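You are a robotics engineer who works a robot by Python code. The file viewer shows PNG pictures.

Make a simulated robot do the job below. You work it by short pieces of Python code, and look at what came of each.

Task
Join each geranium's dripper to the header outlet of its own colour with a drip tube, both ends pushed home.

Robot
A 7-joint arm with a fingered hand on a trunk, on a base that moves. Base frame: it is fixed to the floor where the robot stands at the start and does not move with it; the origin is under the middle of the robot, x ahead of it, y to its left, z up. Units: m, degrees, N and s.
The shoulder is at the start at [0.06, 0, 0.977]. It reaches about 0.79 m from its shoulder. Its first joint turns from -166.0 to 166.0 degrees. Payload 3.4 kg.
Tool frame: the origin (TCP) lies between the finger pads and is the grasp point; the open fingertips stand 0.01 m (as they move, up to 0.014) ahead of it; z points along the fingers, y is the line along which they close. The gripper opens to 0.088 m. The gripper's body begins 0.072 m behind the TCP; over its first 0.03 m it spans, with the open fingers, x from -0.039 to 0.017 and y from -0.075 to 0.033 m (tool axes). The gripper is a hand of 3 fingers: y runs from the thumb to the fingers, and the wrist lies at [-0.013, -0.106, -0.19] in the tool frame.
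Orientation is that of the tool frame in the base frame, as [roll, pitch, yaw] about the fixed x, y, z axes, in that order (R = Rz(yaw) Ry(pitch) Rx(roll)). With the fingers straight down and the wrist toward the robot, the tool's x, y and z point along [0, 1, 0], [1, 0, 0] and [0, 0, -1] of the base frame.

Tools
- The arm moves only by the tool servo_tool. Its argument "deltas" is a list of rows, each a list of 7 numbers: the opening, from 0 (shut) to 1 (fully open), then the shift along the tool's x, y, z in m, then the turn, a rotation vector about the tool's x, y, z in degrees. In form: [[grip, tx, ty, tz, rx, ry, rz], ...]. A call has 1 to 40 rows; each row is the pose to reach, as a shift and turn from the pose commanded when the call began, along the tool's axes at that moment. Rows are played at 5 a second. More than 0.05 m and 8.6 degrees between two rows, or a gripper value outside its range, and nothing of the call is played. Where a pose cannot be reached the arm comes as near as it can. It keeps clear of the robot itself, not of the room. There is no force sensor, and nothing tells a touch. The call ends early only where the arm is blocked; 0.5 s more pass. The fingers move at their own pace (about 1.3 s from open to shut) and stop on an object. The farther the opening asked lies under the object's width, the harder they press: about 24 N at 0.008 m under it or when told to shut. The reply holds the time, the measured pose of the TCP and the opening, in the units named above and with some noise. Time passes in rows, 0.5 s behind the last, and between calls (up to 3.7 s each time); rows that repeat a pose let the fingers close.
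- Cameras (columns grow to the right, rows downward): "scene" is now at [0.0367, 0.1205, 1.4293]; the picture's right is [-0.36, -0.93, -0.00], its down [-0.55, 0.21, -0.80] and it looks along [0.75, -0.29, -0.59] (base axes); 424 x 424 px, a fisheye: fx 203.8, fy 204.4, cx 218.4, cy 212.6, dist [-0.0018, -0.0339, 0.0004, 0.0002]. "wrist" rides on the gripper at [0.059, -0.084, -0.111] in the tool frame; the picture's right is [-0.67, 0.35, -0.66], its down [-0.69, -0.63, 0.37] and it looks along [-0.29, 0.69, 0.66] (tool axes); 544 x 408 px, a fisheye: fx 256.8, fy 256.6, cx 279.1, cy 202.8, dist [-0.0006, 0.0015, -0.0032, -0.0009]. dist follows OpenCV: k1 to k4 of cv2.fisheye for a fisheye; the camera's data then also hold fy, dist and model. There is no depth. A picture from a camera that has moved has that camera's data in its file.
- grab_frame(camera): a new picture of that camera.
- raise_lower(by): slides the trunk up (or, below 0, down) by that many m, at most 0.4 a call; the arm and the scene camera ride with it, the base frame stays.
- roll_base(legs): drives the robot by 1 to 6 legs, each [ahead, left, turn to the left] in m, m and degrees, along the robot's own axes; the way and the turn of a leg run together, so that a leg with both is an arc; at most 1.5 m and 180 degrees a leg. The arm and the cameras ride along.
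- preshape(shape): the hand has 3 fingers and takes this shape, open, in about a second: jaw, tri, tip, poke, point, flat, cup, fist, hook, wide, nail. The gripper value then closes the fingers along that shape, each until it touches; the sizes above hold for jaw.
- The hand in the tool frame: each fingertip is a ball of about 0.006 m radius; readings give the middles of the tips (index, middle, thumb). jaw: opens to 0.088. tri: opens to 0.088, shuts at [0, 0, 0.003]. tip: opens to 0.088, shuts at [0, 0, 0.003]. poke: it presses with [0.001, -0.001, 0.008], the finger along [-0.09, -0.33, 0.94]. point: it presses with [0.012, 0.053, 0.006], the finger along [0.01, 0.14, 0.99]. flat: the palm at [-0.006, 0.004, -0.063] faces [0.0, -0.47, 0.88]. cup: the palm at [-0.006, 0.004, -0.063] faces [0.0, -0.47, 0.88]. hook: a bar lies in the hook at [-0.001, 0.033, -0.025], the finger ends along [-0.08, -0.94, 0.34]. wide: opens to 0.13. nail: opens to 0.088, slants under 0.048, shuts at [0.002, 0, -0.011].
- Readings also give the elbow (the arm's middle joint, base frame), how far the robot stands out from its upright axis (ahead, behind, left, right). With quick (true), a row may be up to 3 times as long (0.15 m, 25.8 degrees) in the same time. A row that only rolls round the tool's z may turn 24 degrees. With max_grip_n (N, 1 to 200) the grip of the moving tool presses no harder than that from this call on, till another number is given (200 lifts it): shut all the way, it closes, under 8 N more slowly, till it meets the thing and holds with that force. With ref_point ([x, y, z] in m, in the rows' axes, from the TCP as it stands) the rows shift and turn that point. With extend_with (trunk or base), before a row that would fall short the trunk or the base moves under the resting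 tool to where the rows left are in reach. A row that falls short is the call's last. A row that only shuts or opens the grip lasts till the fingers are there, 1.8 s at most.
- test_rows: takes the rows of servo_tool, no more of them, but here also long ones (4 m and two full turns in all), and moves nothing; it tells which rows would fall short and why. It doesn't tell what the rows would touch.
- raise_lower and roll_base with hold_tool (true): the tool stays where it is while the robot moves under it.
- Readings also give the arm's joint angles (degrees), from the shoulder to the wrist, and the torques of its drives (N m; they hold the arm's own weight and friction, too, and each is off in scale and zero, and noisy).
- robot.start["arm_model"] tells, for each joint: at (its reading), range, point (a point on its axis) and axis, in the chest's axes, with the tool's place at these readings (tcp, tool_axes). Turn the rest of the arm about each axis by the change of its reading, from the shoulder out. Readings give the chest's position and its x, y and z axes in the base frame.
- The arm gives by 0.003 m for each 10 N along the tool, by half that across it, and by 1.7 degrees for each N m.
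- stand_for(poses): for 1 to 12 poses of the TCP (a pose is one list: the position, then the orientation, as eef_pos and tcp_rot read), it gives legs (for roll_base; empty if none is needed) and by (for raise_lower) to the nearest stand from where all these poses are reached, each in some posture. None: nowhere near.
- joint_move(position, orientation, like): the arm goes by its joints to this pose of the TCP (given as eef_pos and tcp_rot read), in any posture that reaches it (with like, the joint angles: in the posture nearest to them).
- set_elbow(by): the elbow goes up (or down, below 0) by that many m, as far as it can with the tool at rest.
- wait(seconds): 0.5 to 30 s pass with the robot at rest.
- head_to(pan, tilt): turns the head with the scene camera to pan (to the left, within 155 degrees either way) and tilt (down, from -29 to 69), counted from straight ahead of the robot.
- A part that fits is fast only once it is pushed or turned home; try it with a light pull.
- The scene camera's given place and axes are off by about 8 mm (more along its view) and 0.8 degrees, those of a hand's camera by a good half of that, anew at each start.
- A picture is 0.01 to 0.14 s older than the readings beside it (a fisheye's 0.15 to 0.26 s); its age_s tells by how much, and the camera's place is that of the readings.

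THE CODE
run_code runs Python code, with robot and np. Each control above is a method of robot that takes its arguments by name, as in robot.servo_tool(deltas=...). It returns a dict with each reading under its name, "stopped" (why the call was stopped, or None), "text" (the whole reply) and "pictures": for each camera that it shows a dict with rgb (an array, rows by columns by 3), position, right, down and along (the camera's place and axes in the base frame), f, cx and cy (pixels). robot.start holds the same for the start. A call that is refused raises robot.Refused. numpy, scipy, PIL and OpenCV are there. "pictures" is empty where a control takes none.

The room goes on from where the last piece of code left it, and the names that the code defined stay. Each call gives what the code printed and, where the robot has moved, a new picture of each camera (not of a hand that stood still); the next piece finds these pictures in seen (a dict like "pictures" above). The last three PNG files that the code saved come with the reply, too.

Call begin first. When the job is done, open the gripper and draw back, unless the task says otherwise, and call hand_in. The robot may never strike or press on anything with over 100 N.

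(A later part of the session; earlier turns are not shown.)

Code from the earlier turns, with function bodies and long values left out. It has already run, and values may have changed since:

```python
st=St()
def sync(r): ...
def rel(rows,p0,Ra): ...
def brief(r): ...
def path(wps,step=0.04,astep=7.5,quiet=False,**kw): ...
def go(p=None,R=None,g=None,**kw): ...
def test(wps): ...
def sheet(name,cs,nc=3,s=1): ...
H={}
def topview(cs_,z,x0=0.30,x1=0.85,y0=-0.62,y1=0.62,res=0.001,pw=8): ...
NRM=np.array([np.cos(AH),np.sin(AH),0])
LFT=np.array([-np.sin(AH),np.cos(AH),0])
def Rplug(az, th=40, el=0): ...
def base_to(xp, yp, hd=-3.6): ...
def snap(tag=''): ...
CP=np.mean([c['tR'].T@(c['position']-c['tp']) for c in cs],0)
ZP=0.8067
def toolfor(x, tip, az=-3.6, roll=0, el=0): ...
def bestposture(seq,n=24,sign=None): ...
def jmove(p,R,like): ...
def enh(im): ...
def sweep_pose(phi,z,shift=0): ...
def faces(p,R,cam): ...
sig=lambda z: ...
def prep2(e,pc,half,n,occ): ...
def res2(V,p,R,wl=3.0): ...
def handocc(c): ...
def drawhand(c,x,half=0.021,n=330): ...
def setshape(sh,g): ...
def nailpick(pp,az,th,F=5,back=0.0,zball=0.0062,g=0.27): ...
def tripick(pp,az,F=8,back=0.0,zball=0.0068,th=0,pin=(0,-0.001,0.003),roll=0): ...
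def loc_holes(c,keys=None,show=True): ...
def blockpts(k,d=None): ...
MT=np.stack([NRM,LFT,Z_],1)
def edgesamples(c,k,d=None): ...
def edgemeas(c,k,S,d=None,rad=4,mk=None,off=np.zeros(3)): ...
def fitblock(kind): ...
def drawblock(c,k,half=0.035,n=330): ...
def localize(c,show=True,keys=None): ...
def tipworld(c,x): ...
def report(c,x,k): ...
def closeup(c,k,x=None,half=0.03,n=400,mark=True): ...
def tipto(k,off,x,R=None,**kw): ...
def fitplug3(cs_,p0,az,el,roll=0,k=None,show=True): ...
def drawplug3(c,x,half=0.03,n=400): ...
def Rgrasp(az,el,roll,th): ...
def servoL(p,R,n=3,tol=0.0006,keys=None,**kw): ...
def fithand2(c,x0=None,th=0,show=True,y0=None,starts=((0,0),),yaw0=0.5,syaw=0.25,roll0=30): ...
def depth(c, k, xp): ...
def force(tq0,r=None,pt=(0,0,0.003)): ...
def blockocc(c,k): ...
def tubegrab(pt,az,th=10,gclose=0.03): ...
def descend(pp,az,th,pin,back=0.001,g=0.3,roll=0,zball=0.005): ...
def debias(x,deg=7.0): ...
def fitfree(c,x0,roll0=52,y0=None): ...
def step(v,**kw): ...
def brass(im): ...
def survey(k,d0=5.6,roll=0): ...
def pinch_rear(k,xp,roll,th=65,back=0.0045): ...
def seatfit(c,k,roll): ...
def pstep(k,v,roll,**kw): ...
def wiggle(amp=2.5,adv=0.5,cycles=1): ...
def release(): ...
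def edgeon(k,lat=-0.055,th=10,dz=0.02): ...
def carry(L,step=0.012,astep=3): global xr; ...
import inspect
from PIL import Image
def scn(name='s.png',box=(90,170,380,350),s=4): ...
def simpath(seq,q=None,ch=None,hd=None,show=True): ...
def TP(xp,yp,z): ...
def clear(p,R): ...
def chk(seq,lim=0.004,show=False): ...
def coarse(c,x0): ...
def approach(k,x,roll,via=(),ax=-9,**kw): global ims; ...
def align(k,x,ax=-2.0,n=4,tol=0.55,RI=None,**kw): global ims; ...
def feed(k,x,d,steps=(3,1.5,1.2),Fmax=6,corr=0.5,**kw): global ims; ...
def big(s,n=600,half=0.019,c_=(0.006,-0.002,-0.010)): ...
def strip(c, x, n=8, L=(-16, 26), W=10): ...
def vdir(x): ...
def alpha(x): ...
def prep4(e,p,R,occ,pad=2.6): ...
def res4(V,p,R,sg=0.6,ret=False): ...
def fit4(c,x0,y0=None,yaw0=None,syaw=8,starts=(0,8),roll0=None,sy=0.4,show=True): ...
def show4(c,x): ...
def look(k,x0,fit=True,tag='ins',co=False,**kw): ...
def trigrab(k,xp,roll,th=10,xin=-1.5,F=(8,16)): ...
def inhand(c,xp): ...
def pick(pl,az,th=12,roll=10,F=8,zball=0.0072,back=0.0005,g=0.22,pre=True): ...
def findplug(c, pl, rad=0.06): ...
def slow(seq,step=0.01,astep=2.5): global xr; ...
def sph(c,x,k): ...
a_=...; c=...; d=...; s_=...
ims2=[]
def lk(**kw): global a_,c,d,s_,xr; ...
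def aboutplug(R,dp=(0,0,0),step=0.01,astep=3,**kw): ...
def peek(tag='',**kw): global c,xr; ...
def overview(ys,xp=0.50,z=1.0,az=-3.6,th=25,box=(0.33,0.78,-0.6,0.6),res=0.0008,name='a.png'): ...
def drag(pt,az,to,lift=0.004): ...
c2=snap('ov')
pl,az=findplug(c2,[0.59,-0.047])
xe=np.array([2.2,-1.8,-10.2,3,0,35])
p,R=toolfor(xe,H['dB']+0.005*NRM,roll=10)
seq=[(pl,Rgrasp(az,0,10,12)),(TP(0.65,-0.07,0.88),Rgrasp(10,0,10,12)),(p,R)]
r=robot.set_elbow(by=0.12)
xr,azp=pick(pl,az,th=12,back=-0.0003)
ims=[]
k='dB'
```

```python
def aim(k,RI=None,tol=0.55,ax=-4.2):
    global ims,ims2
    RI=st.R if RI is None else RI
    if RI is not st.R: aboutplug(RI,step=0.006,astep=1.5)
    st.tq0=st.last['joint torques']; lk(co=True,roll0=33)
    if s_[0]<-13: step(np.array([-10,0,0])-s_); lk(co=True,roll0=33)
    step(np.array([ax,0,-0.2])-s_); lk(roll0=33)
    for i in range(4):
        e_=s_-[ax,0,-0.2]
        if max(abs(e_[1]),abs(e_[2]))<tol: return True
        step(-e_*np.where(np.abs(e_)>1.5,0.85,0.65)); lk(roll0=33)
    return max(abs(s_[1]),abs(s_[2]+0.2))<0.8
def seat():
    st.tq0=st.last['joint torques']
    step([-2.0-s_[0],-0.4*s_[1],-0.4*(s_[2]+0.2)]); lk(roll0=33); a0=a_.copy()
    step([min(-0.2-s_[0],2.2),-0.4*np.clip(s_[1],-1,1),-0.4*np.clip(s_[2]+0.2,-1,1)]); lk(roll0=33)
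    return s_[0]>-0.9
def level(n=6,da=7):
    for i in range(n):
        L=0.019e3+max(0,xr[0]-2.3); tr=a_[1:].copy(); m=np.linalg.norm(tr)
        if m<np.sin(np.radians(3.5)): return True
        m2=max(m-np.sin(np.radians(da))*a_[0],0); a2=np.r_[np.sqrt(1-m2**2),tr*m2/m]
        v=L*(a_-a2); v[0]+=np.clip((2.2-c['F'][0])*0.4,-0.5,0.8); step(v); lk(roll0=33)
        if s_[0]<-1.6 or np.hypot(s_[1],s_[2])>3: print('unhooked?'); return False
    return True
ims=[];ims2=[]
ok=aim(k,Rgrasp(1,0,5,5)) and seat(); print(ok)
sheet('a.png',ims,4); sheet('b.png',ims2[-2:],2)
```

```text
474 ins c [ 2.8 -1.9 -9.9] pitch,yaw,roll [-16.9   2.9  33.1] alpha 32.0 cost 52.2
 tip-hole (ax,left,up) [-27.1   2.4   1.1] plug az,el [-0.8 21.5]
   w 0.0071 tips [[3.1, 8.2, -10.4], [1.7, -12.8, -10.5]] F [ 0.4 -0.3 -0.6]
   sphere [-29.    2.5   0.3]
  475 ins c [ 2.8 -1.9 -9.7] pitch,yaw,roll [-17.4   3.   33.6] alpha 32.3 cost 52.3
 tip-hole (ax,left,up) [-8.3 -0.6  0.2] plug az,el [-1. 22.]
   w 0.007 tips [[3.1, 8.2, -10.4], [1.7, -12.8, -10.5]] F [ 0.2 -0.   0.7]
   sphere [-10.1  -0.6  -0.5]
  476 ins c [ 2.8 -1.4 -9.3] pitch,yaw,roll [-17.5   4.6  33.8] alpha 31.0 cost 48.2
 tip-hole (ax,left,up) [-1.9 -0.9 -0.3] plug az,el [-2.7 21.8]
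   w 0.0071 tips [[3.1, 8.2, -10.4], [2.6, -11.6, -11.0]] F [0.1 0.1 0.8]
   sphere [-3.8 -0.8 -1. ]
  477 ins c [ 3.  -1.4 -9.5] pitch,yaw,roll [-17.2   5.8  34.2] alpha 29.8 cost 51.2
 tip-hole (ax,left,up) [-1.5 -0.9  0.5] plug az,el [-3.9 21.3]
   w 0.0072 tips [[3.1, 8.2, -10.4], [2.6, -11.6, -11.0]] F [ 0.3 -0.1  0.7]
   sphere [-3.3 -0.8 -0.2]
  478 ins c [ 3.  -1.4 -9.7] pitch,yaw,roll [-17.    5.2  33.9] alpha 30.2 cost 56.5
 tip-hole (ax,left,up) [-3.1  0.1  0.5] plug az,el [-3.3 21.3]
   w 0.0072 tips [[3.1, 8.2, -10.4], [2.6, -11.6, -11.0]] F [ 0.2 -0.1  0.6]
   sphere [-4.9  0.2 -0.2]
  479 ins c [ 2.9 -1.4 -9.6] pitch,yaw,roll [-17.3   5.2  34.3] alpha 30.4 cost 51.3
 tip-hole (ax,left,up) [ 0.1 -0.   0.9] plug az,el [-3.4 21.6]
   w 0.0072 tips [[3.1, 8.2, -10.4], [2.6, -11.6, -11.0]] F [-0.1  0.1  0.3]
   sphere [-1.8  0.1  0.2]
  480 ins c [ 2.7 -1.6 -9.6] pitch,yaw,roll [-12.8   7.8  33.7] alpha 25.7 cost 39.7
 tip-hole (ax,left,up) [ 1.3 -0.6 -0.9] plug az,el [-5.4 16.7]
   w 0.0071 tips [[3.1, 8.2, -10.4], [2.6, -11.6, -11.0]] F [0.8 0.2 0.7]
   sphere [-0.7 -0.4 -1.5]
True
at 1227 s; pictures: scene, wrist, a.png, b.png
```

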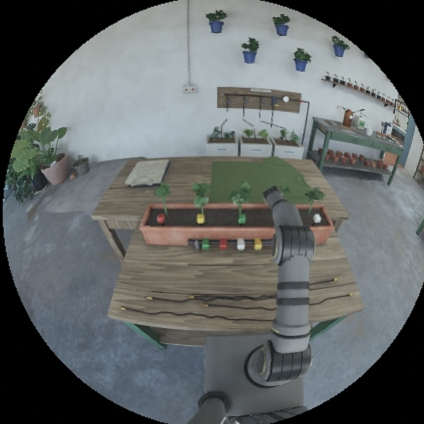

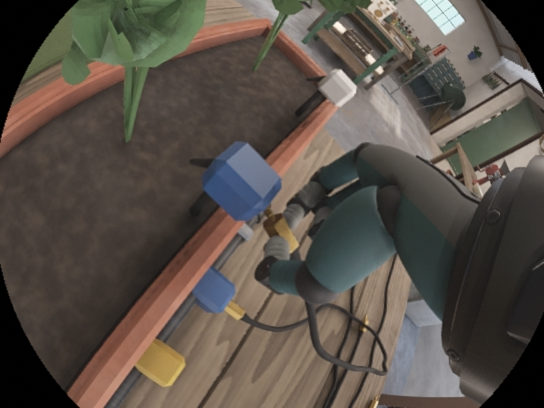

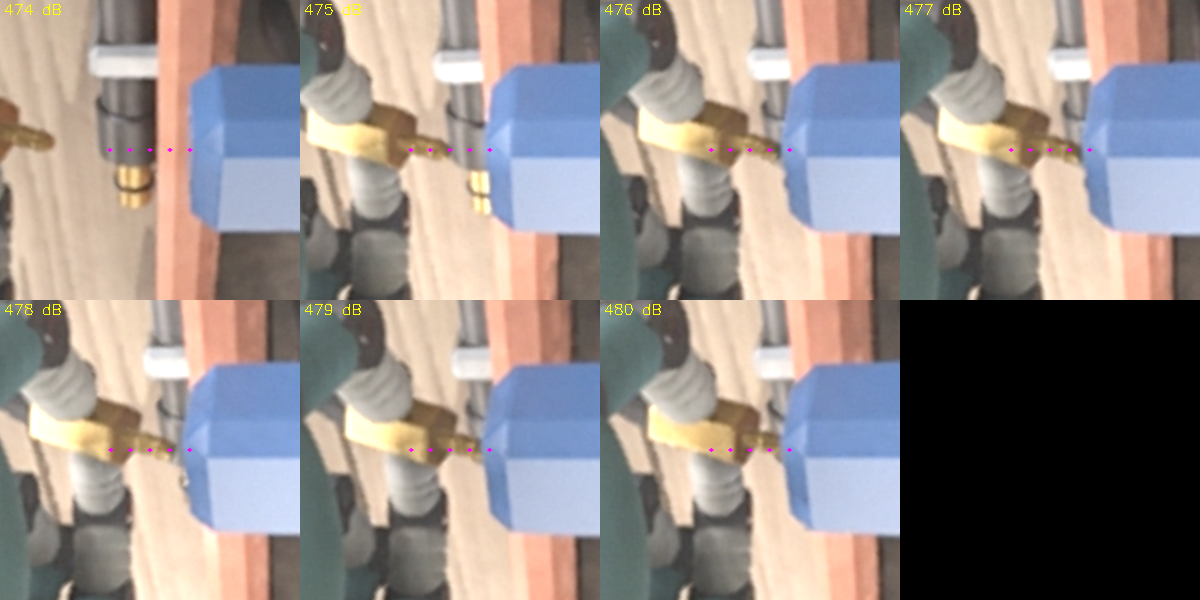

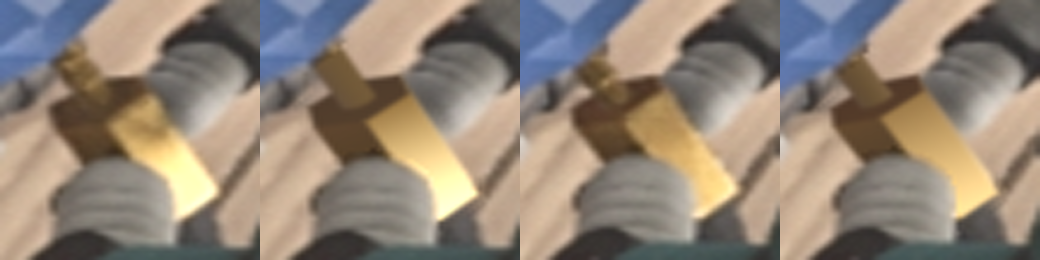

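```python
def press(depth=4.8,Fmax=8,n=5):
    for i in range(n):
        if d[0]>depth or c['F'][0]>Fmax: break
        if c['F'][0]>2.8 and st.Fg<13: path([(st.p,st.R,0.0)]*2,max_grip_n=13,quiet=True); st.Fg=13
        step([1.2,0.3*20*np.clip(a_[1],-0.1,0.1),0.3*20*np.clip(a_[2],-0.1,0.1)]); lk(roll0=35)
    return d[0]>3.8
ims=[];ims2=[]; st.Fg=8
ok=level() and press(); print(ok)
sheet('a.png',ims,4)
```

```text
481 ins c [ 2.7 -1.8 -9.8] pitch,yaw,roll [-8.5  8.1 32.2] alpha 22.6 cost 45.6
 tip-hole (ax,left,up) [ 1.4 -0.5 -0.5] plug az,el [-5.2 12.5]
   w 0.007 tips [[3.1, 8.2, -10.4], [2.6, -11.6, -11.0]] F [1.  0.1 0.7]
   sphere [-0.6 -0.3 -1. ]
  482 ins c [  2.2  -2.1 -10. ] pitch,yaw,roll [-1.6  3.7 36.1] alpha 21.0 cost 69.1
 tip-hole (ax,left,up) [2.  0.4 0.1] plug az,el [-0.   6.1]
   w 0.0075 tips [[3.1, 8.2, -10.4], [2.0, -12.4, -11.0]] F [ 0.7 -0.   1.3]
   sphere [-0.   0.4 -0.2]
  483 ins c [ 1.6 -1.4 -9. ] pitch,yaw,roll [ 4.7  7.3 25.9] alpha 14.0 cost 90.8
 tip-hole (ax,left,up) [ 1.6 -1.  -1. ] plug az,el [-3.  -0.4]
   w 0.0076 tips [[2.7, 8.8, -9.9], [2.0, -12.4, -11.0]] F [0.8 0.2 1. ]
   sphere [-0.4 -0.9 -1. ]
  484 ins c [ 1.1 -1.3 -9. ] pitch,yaw,roll [ 3.1  4.4 34.2] alpha 17.3 cost 75.0
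 tip-hole (ax,left,up) [ 1.8 -0.5 -1.1] plug az,el [-0.2  1.4]
   w 0.007 tips [[3.0, 8.2, -10.2], [3.4, -11.5, -11.9]] F [ 2.1 -0.2  1.4]
   sphere [-0.2 -0.5 -1.2]
  485 ins c [  1.1  -2.2 -10.2] pitch,yaw,roll [ 1.4  3.6 35.7] alpha 19.3 cost 85.5
 tip-hole (ax,left,up) [2.8 0.5 0.2] plug az,el [0.3 3.2]
   w 0.0067 tips [[3.0, 8.2, -10.2], [2.2, -12.6, -11.3]] F [3.6 0.2 1. ]
   sphere [0.8 0.5 0.1]
  486 ins c [ 0.8 -1.1 -9.3] pitch,yaw,roll [ 3.6  1.7 35.8] alpha 18.8 cost 74.8
 tip-hole (ax,left,up) [ 3.4 -0.2 -0.9] plug az,el [2.4 1.2]
   w 0.0062 tips [[2.3, 7.8, -10.4], [1.6, -10.3, -10.3]] F [5.  0.6 1.2]
   sphere [ 1.4 -0.3 -0.9]
  487 ins c [ 0.6 -0.9 -9.1] pitch,yaw,roll [ 5.   1.8 36.5] alpha 17.7 cost 74.7
 tip-hole (ax,left,up) [ 3.6 -0.6 -1.2] plug az,el [ 2.4 -0.3]
   w 0.0062 tips [[2.3, 7.8, -10.4], [1.6, -10.3, -10.3]] F [5.7 0.6 1.2]
   sphere [ 1.6 -0.7 -1.2]
  488 ins c [ 0.6 -1.1 -9.4] pitch,yaw,roll [ 4.7  0.5 35.5] alpha 18.9 cost 87.3
 tip-hole (ax,left,up) [ 4.7  0.1 -0.2] plug az,el [3.7 0.2]
   w 0.0059 tips [[2.3, 7.8, -10.4], [1.6, -10.3, -10.3]] F [6.1 0.1 1.2]
   sphere [ 2.7  0.  -0.2]
True
at 1238 s; pictures: scene, wrist, a.png
```

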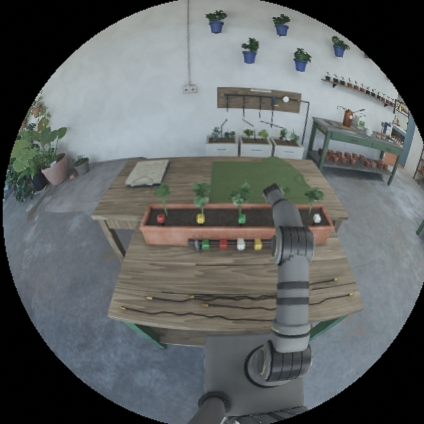

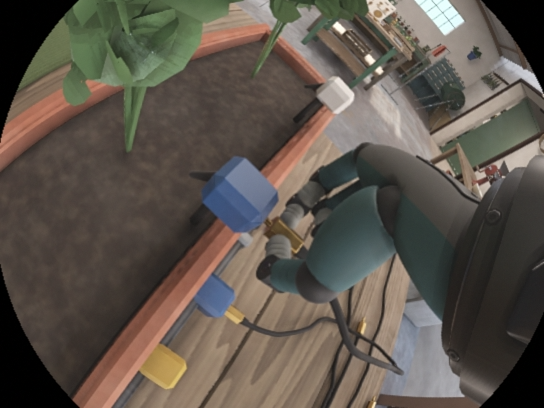

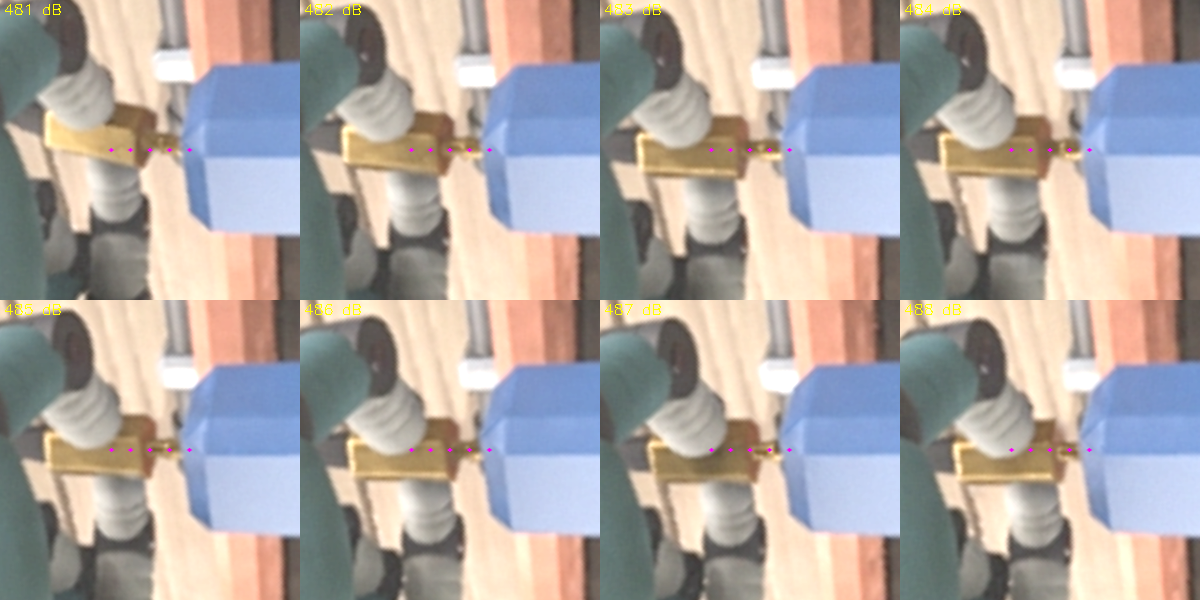

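```python
ims=[]
press(depth=5.8,Fmax=8.5,n=3)
def letgo():
    F=force(st.tq0)[0]; step([-max(F[0],0)*0.4,0,0]); go(g=0.27,max_grip_n=200,quiet=True); s=snap('open'); localize(s,False); ims.append(closeup(s,k,n=300))
    go(st.p+[0,0,0.03]-0.012*NRM,step=0.01,quiet=True)
letgo()
xp,sv=survey(k,5.5)
sheet('a.png',ims+[closeup(s,k,n=300) for s in sv],3)
```

```text
489 ins c [ 0.4 -0.8 -8.9] pitch,yaw,roll [ 9.8  4.5 28.6] alpha 12.4 cost 85.2
 tip-hole (ax,left,up) [ 5.4 -1.6 -2.1] plug az,el [ 0.  -5.4]
   w 0.0058 tips [[2.3, 7.8, -10.4], [1.6, -10.3, -10.3]] F [7.6 0.2 1.4]
   sphere [ 3.4 -1.6 -1.9]
  490 ins c [-0.3 -1.1 -8.9] pitch,yaw,roll [ 7.1  6.7 28.4] alpha 13.3 cost 69.0
 tip-hole (ax,left,up) [ 5.5 -1.2 -1.8] plug az,el [-2.3 -2.7]
   w 0.0062 tips [[2.3, 7.8, -10.4], [2.8, -10.7, -11.3]] F [ 9.3 -0.3  0.6]
   sphere [ 3.5 -1.2 -1.7]
plug [ 739.2 -204.3  969.6  -10.5  -10.8  -29.3]
  tip-hole [ 4.6 -1.8 -4.3] rel az -6.9
at 1247 s; pictures: scene, wrist, a.png
```

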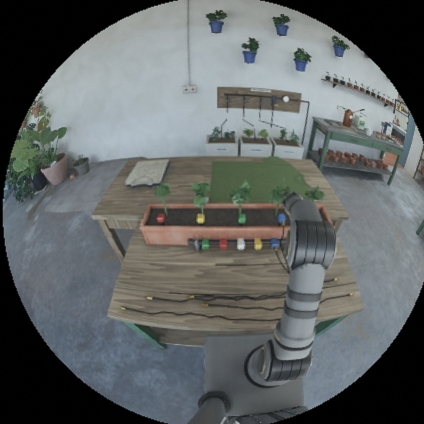

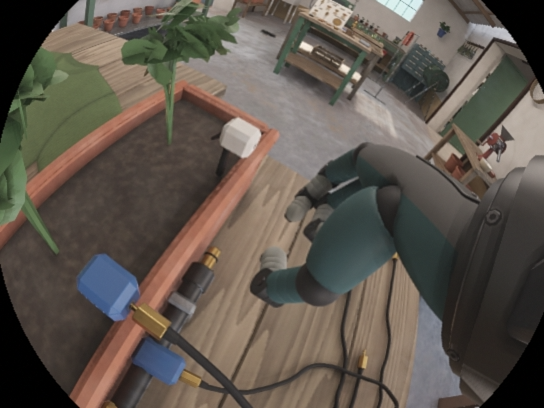

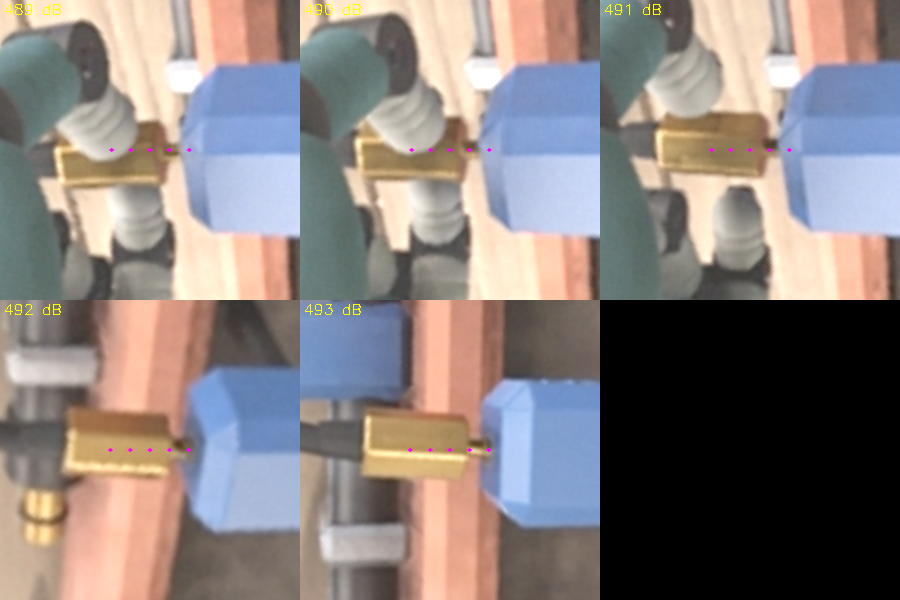

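```python
def homepose(k,xp,d0=None):
    e=(xp[:3]/1e3-H[k])@MT*1e3; e[1:]=np.clip(e[1:],[-1.2,-1.8],[1.2,0.3])
    return np.r_[(H[k]+MT@e/1e3)*1e3,-3.6,0,xp[5]]
xq=homepose(k,xp); print(((xq[:3]/1e3-H[k])@MT*1e3).round(1))
go(H[k]-0.07*NRM+[0,0,0.045],Rgrasp(-3.6,0,0,45),quiet=True); setshape('tip',0.25)
o=simpath([(H[k]-0.03*NRM+[0,0,0.03],Rgrasp(-3.6,0,0,65)),(H[k]-0.01*NRM,Rgrasp(-3.6,0,0,65))])
s0,a=pinch_rear(k,xq,0.0); ims=[closeup(s0,k,n=300),closeup(a,k,n=300)]
for i in range(6):
    F,s=pstep(k,[2,0,0],xq[5])
    if F[0]>14: break
sheet('a.png',ims,4)
```

```text
[-15.9   0.7  -0.4]
[ 0.725 -0.204  1.   ] margin 0.0 err mm 0.1 [-56.  78. -76. 112. -18. -13. 172.]
[ 0.745 -0.205  0.97 ] margin 0.0 err mm 0.1 [-52.  84. -73. 105. -13. -11. 172.]
  servo err [-0.5  1.6  0.4] [-0.09  0.35  0.15]
  servo err [ 1.3 -1.   1.8] [ 0.36 -0.2   0.2 ]
  servo err [-0.3 -0.3 -0.7] [-0.14 -0.2  -0.34]
  servo err [ 0.5 -0.3 -1. ] [-0.21  0.24  0.21]
grip w 0.0099 tool [[1.4, 8.6, 2.9], [-7.1, -2.3, -48.7], [-0.1, -10.6, 2.3]] wz [169.8, 184.1, 168.6]
grip w 0.0066 tool [[1.6, 8.0, 3.2], [-7.1, -2.3, -48.7], [-2.8, -9.5, 1.8]] wz [169.6, 183.8, 166.2]
F [-1.9  2.7 -2.9]
500 [2, 0, 0] depth,yaw [ 4.3 -5.7] moved [ 0.5 -0.1  0.3] F [ 1.5  2.1 -1.9] [[1.8, 7.7, 2.4], [-4.1, -9.7, 1.9]]
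501 [2, 0, 0] depth,yaw [ 4.6 -4.3] moved [ 0.9 -0.6  0.7] F [ 3.9  1.8 -1.9] [[1.8, 7.7, 2.4], [-4.1, -9.7, 1.9]]
502 [2, 0, 0] depth,yaw [ 4.3 -4.8] moved [ 1.1 -0.5  0.4] F [ 6.3  1.9 -2.9] [[1.8, 7.7, 2.4], [-4.1, -9.7, 1.9]]
503 [2, 0, 0] depth,yaw [ 4.1 -3.7] moved [ 1.7 -0.9  0.3] F [11.2  1.5 -2.6] [[1.8, 7.2, 2.8], [-5.5, -8.8, 0.3]]
504 [2, 0, 0] depth,yaw [ 4.3 -3.6] moved [ 2.  -1.   0.3] F [14.8  0.6 -2.4] [[1.8, 7.2, 2.8], [-5.2, -10.4, 0.4]]
at 1268 s; pictures: scene, wrist, a.png
```

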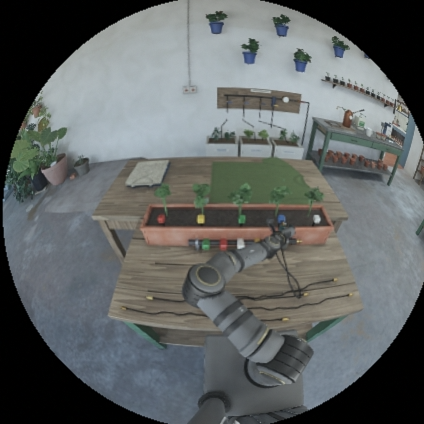

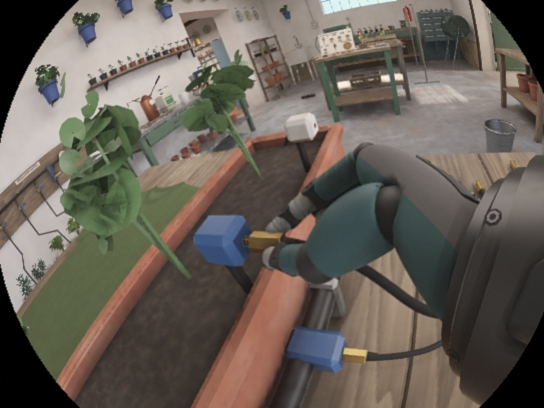

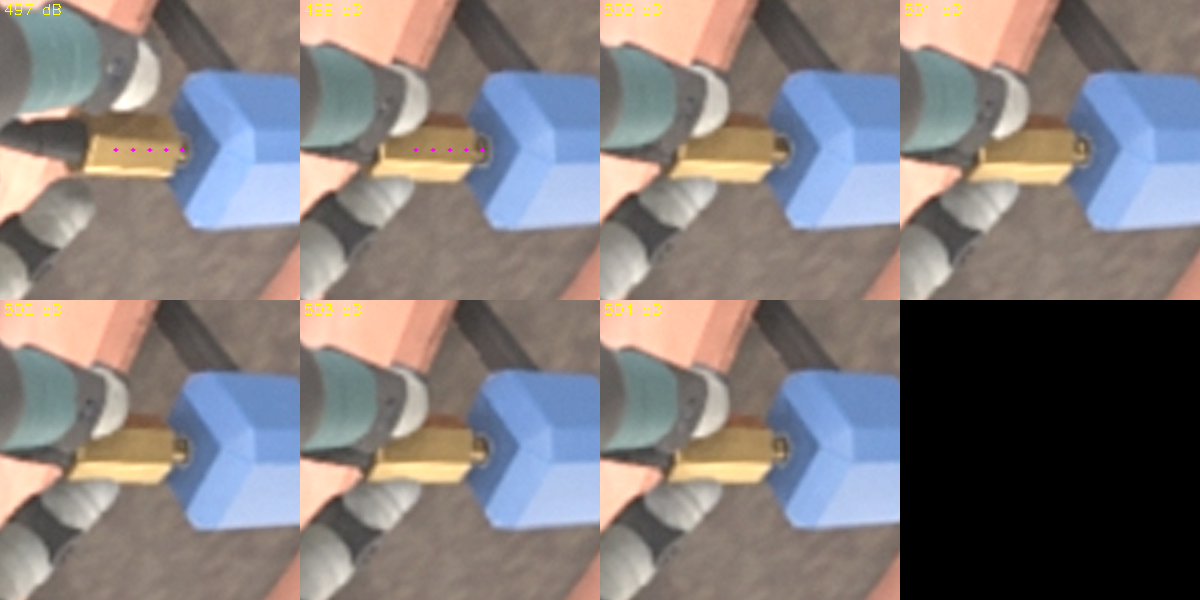

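```python
ims=[]
F,s=pstep(k,[0,0,1.0],xq[5])
for i in range(4):
    wiggle(2.5,float(np.clip((16.5-F[0])*0.45,-0.5,1.8))); F,s=pstep(k,[0,0,0],xq[5])
sheet('a.png',ims,5)
```

```text
505 [0, 0, 1.0] depth,yaw [ 5.9 -1.6] moved [ 2.6 -1.1  1.3] F [14.1  1.  -1.8] [[1.8, 7.2, 2.8], [-5.6, -9.7, 1.2]]
506 [0, 0, 0] depth,yaw [7.1 0.6] moved [ 3.6 -1.9  1.6] F [15.8 -0.1 -2.4] [[1.8, 7.2, 2.8], [-4.1, -9.6, 1.8]]
507 [0, 0, 0] depth,yaw [ 9.3 -0.8] moved [ 5.6 -0.9  1.9] F [11.7  0.1 -0.5] [[0.2, 6.8, 1.6], [-1.5, -10.9, 1.5]]
508 [0, 0, 0] depth,yaw [ 9.7 -2.1] moved [ 7.5 -1.8  1.7] F [10.4  1.7 -1.6] [[0.2, 6.8, 1.6], [-4.7, -9.7, 2.6]]
509 [0, 0, 0] depth,yaw [10.6 -0.4] moved [ 8.4 -1.7  2.3] F [13.2  1.5 -2.4] [[0.3, 6.4, 2.1], [-4.7, -9.7, 2.6]]
at 1283 s; pictures: scene, wrist, a.png
```

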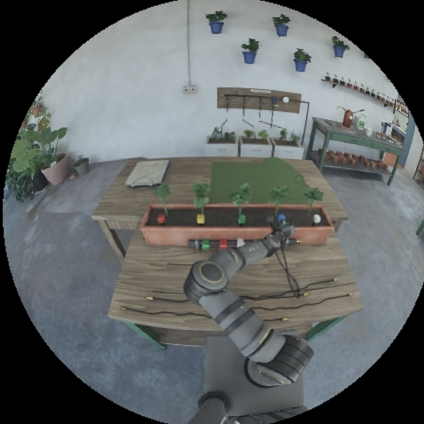

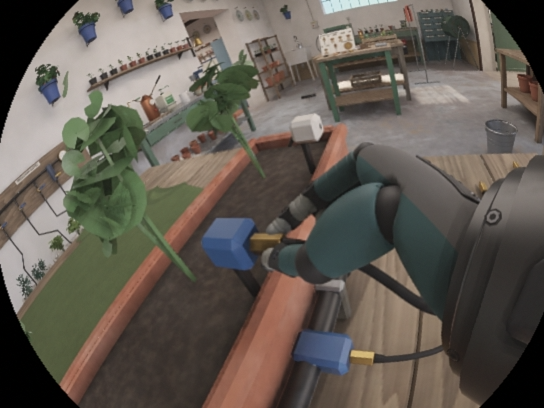

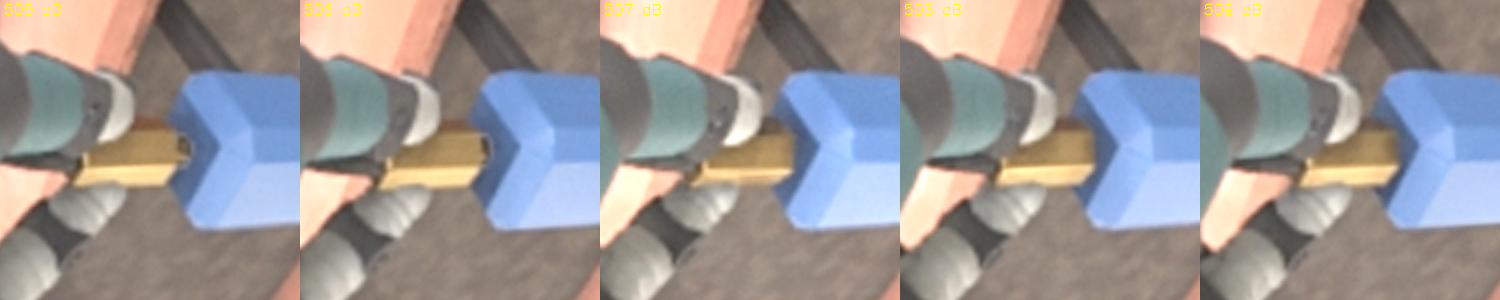

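```python
ims=[]
for i in range(2):
    wiggle(2.0,float(np.clip((16.5-F[0])*0.45,-0.5,1.8))); F,s=pstep(k,[0,0,0],xq[5])
release()
go(H[k]-0.06*NRM-0.03*LFT+[0,0,0.04],Rgrasp(-3.6,0,0,30),quiet=True); brief(st.last)
def edge2(k,lat=-0.055,th=10,dz=0.02):
    R=Rplug(-3.6,th); p=H[k]+lat*LFT+[0,0,dz]; p=p-NRM*((p+R@CP-H[k])@NRM); chk([(p,R)],0.0)
    return edgeon(k,lat,th,dz)
c,im=edge2(k)
sheet('a.png',ims,5); Image.fromarray(im).save('b.png')
```

```text
510 [0, 0, 0] depth,yaw [10.7 -1.2] moved [ 8.9 -1.6  2.1] F [17.7  1.5 -2.4] [[0.3, 6.4, 2.1], [-3.5, -11.1, 2.0]]
511 [0, 0, 0] depth,yaw [10.7 -2.1] moved [ 8.8 -1.   1.9] F [15.9 -0.1 -0.7] [[1.9, 5.4, 2.5], [-4.4, -9.4, 1.6]]
t 1294.2 pos [ 0.6915 -0.2336  1.0086] rpy [-179.8, -29.9, -3.7] w 0.0247 err mm [-1.7 -1.4 -1.4] deg [ 0.2  0.1 -0. ] q [-30.2, 38.1, -48.4, 99.8, -20.2, 23.5, 113.8] stop None
cam ax mm -0.1 dist 0.141
at 1296 s; pictures: scene, wrist, a.png, b.png
```

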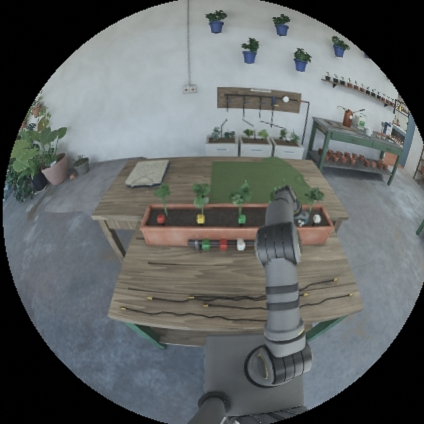

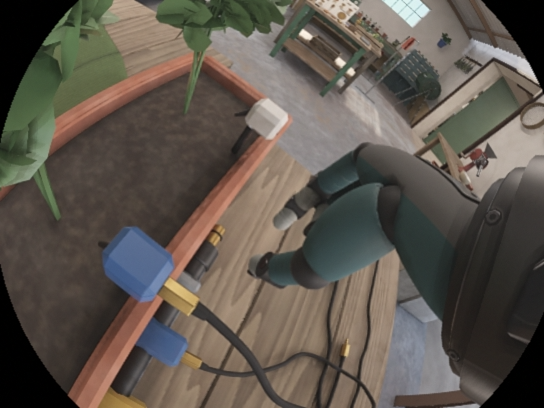

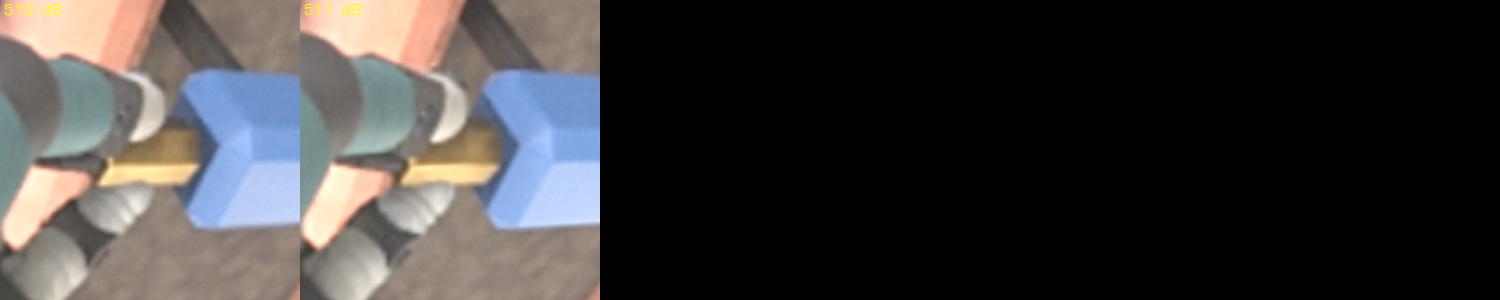

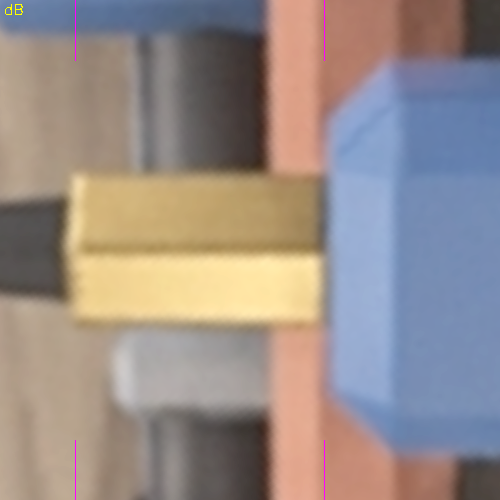

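```python
go(TP(0.64,-0.22,1.03),Rgrasp(-3.6,0,0,15),quiet=True); setshape('nail',0.25)
cs_=[]
for p,R in ((TP(0.55,-0.42,0.97),Rgrasp(20,0,10,8)),(TP(0.52,-0.28,0.98),Rgrasp(35,0,10,8)),(TP(0.55,-0.05,0.98),Rgrasp(35,0,10,8)),(TP(0.52,0.15,0.96),Rgrasp(45,0,10,8)),(TP(0.50,0.33,0.94),Rgrasp(60,0,10,8))):
    rr=robot.test_rows(deltas=rel([(p,R,1.0)],st.p,st.R))
    if 'every row' not in rr['text']: print('skip',rr['text'][:200]); continue
    go(p,R,quiet=True); cs_.append(snap('ov'))
Image.fromarray(topview(cs_,ZP-0.003,0.33,0.78,-0.62,0.6,0.0007)).save('a.png'); sc=scn(); brief(st.last)
```

```text
t 1311.7 pos [0.52   0.3001 0.9401] rpy [-169.8, -7.7, 58.4] w 0.0221 err mm [0.3 2.1 0.1] deg [-0.1  0.2 -0.2] q [-34.4, 35.9, 27.3, 97.9, -55.6, 53.4, 122.6] stop None
at 1312 s; pictures: scene, wrist, a.png, s.png
```

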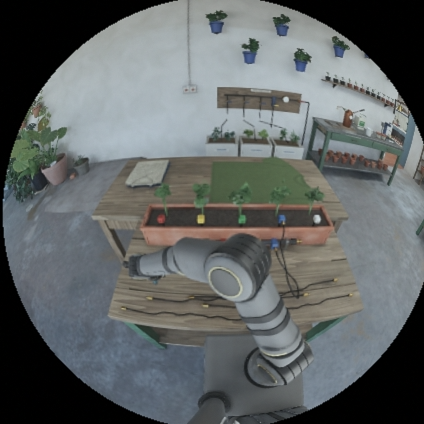

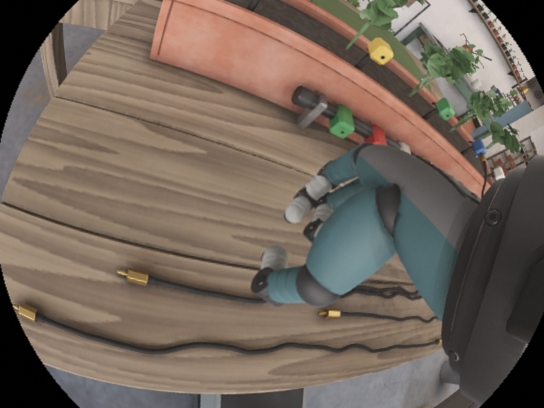

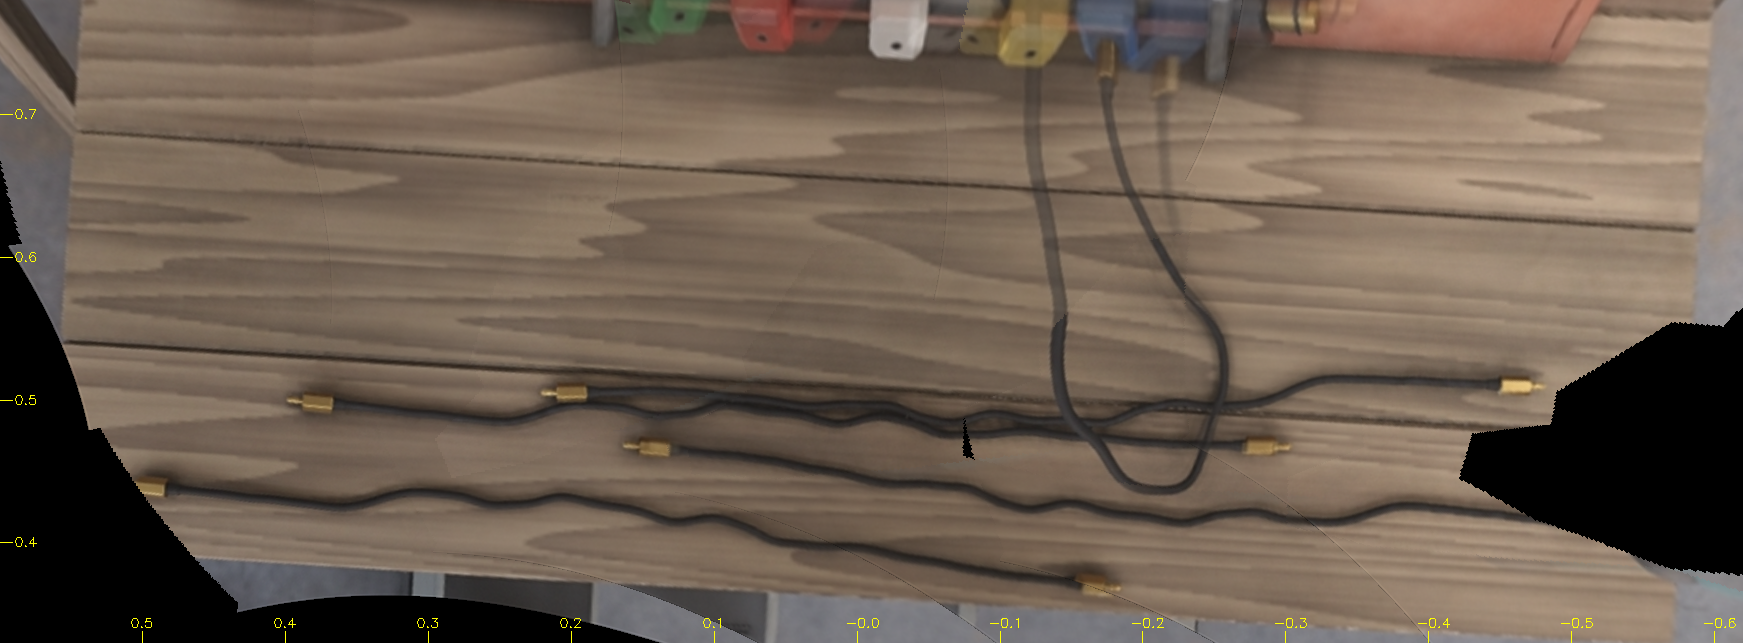

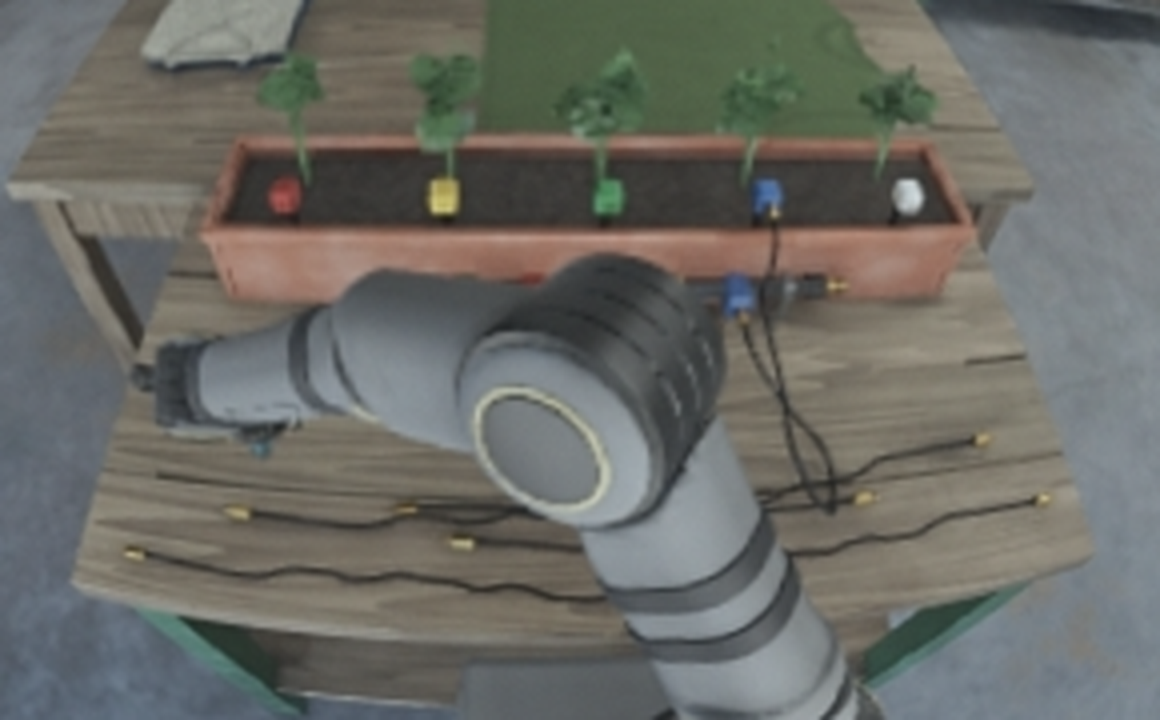

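```python
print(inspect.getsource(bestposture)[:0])
go(TP(0.52,0.10,1.06),Rgrasp(0,0,10,12),quiet=True)
base_to(0.125,-0.23)
xe=np.array([2.2,-1.8,-10.2,3,0,35]); p,R=toolfor(xe,H['dW']+0.005*NRM,roll=0)
seq=[(np.array([0.51,-0.42,1.0]),Rgrasp(-60,0,0,12)),(np.array([0.51,-0.46,0.80]),Rgrasp(-92,0,10,12)),(np.array([0.63,-0.50,0.88]),Rgrasp(-10,0,5,12)),(p,R),(H['dW']-0.02*NRM,Rgrasp(-3.6,0,0,65))]
o=bestposture(seq,16,sign=-1)
for a in o[:3]: print(round(a[0],1),round(a[1],1),[q.round().tolist() for q in a[2]])
```

```text
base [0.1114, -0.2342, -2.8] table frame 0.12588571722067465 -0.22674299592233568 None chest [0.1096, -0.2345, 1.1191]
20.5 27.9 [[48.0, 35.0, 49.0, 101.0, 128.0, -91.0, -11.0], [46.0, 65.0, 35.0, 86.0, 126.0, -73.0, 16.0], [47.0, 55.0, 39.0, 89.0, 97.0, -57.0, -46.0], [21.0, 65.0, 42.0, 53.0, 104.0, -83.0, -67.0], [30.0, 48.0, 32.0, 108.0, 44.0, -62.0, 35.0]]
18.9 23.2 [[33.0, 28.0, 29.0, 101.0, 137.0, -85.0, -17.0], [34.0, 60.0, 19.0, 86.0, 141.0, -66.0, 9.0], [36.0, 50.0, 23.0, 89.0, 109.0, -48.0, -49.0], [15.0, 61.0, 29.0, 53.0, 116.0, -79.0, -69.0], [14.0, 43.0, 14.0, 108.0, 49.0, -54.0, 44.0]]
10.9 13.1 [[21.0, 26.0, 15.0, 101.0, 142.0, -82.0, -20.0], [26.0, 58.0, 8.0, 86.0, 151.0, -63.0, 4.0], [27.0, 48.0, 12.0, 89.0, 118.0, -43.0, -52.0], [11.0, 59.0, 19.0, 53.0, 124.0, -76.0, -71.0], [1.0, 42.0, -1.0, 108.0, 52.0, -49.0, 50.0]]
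at 1316 s; pictures: scene, wrist
```

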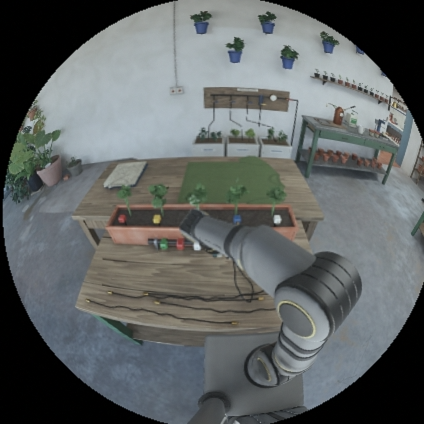

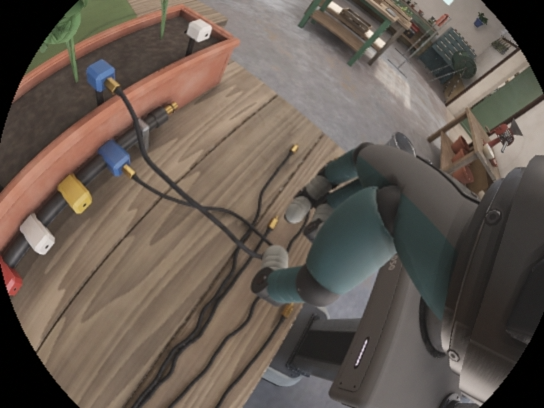

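```python
go([0.50,-0.30,1.09],Rgrasp(-10,0,10,12),quiet=True)
jmove([0.50,-0.42,1.08],Rgrasp(-60,0,0,12),o[1][2][0])
go([0.51,-0.42,0.92],Rgrasp(-80,0,0,12),quiet=True)
xr,azp=pick([0.510,-0.461],-92,th=12,back=0.001); brief(st.last)
```

```text
t 1322.4 pos [ 0.4989 -0.4204  1.0858] rpy [179.7, -12.1, -60.0] w 0.0221 err mm [-1.1 -0.4  5.8] deg [-0.2  0.2 -0.1] q [31.3, 18.0, 26.4, 97.0, 142.2, -93.4, -26.2] stop None
plug [ 512.7 -458.7  806.7  -93. ]
Traceback (most recent call last):
  File "code160", line 4, in <module>
    xr,azp=pick([0.510,-0.461],-92,th=12,back=0.001); brief(st.last)
           ~~~~^^^^^^^^^^^^^^^^^^^^^^^^^^^^^^^^^^^^^
  File "code135", line 5, in pick
    assert np.linalg.norm((pp-pl)[:2])<0.03
                           ~~^~~
ValueError: operands could not be broadcast together with shapes (3,) (2,)
at 1326 s; pictures: scene, wrist
```

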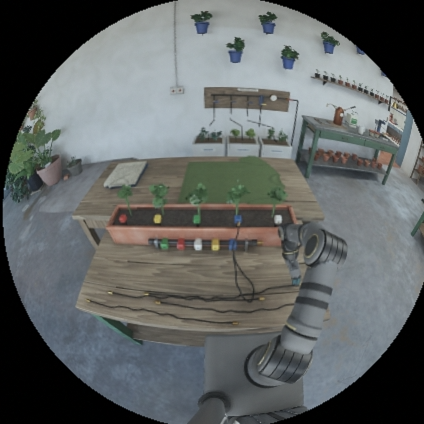

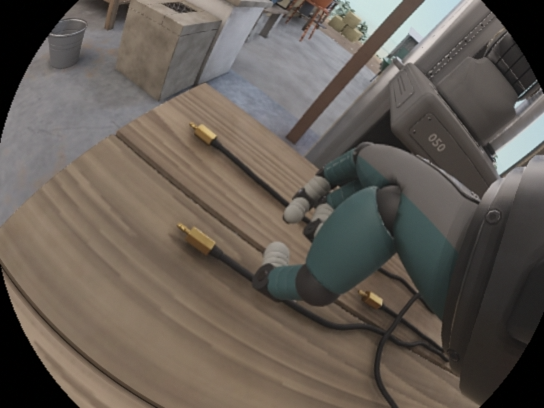

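```python
xr,azp=pick(np.array([0.5127,-0.4587,ZP]),-93,th=12,back=0.0005,pre=False)
ims=[]; k='dW'; st.yaw0=0; st.tq0=None
ok=slow([(np.array([0.545,-0.515,0.83]),Rgrasp(-65,0,10,12)),(np.array([0.60,-0.52,0.86]),Rgrasp(-35,0,8,12)),(np.array([0.645,-0.48,0.895]),Rgrasp(-15,0,5,10)),(TP(0.70,-0.385,0.93),Rgrasp(-6,0,3,8)),(TP(0.72,-0.34,0.955),Rgrasp(-3.6,0,0,6))])
sheet('b.png',ims,5); sc=scn(box=(60,170,350,350))
```

```text
plug [ 512.7 -458.7  806.7  -93.2]
  servo err [1.9 1.2 0.1] [ 0.34  0.07 -0.07] read [ 2.2  1.7 -0.5]
  servo err [1.2 0.1 1.2] [-0.14 -0.51 -0.06] read [-0.7  0.1 -0.4]
down w 0.0197 tool [[3.0, 15.0, -11.8], [-8.1, -2.9, -40.3], [1.9, -16.2, -12.1]] wz [7.3, 35.4, 12.6]
   lag [-0.3 -1.3  2.1] F [ 0.9  1.6 -4.3]
grip w 0.0095 tool [[2.9, 9.7, -11.1], [-8.7, -2.4, -49.2], [1.4, -11.6, -12.9]] wz [6.0, 42.3, 11.0]
lift w 0.0081 tool [[2.6, 9.1, -9.9], [-7.9, -1.8, -46.8], [1.4, -11.6, -12.9]] wz [7.3, 42.5, 13.5]
lift w 0.0083 tool [[2.2, 9.9, -11.0], [-7.5, -1.9, -45.9], [1.4, -11.6, -12.9]] wz [28.9, 62.5, 34.3]
  526 lift c [ 0.8 -0.7 -6.8] pitch,yaw,roll [10.9  0.8 38.4] alpha 13.4 cost 79.6
  527 carry c [ 0.7 -0.8 -6.9] pitch,yaw,roll [ 6.1 -0.4 41.4] alpha 18.0 cost 52.4
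    w 0.0084 az,el [-62.   6.]
  528 carry c [ 0.9 -1.  -7. ] pitch,yaw,roll [ 4.7  2.6 42.6] alpha 17.2 cost 75.3
    w 0.0085 az,el [-35.   7.]
  529 carry c [ 1.9 -2.6 -8.4] pitch,yaw,roll [-0.8  6.8 41.9] alpha 18.4 cost 77.5
    w 0.0081 az,el [-19.  10.]
  530 carry c [ 1.  -1.7 -7.1] pitch,yaw,roll [-1.3  4.7 37.4] alpha 20.3 cost 58.1
    w 0.0076 az,el [-8.  9.]
  531 carry c [ 0.8 -1.7 -7. ] pitch,yaw,roll [-3.3  2.9 40.4] alpha 23.0 cost 59.1
    w 0.0076 az,el [-3.  9.]
at 1352 s; pictures: scene, wrist, a.png, b.png, s.png
```

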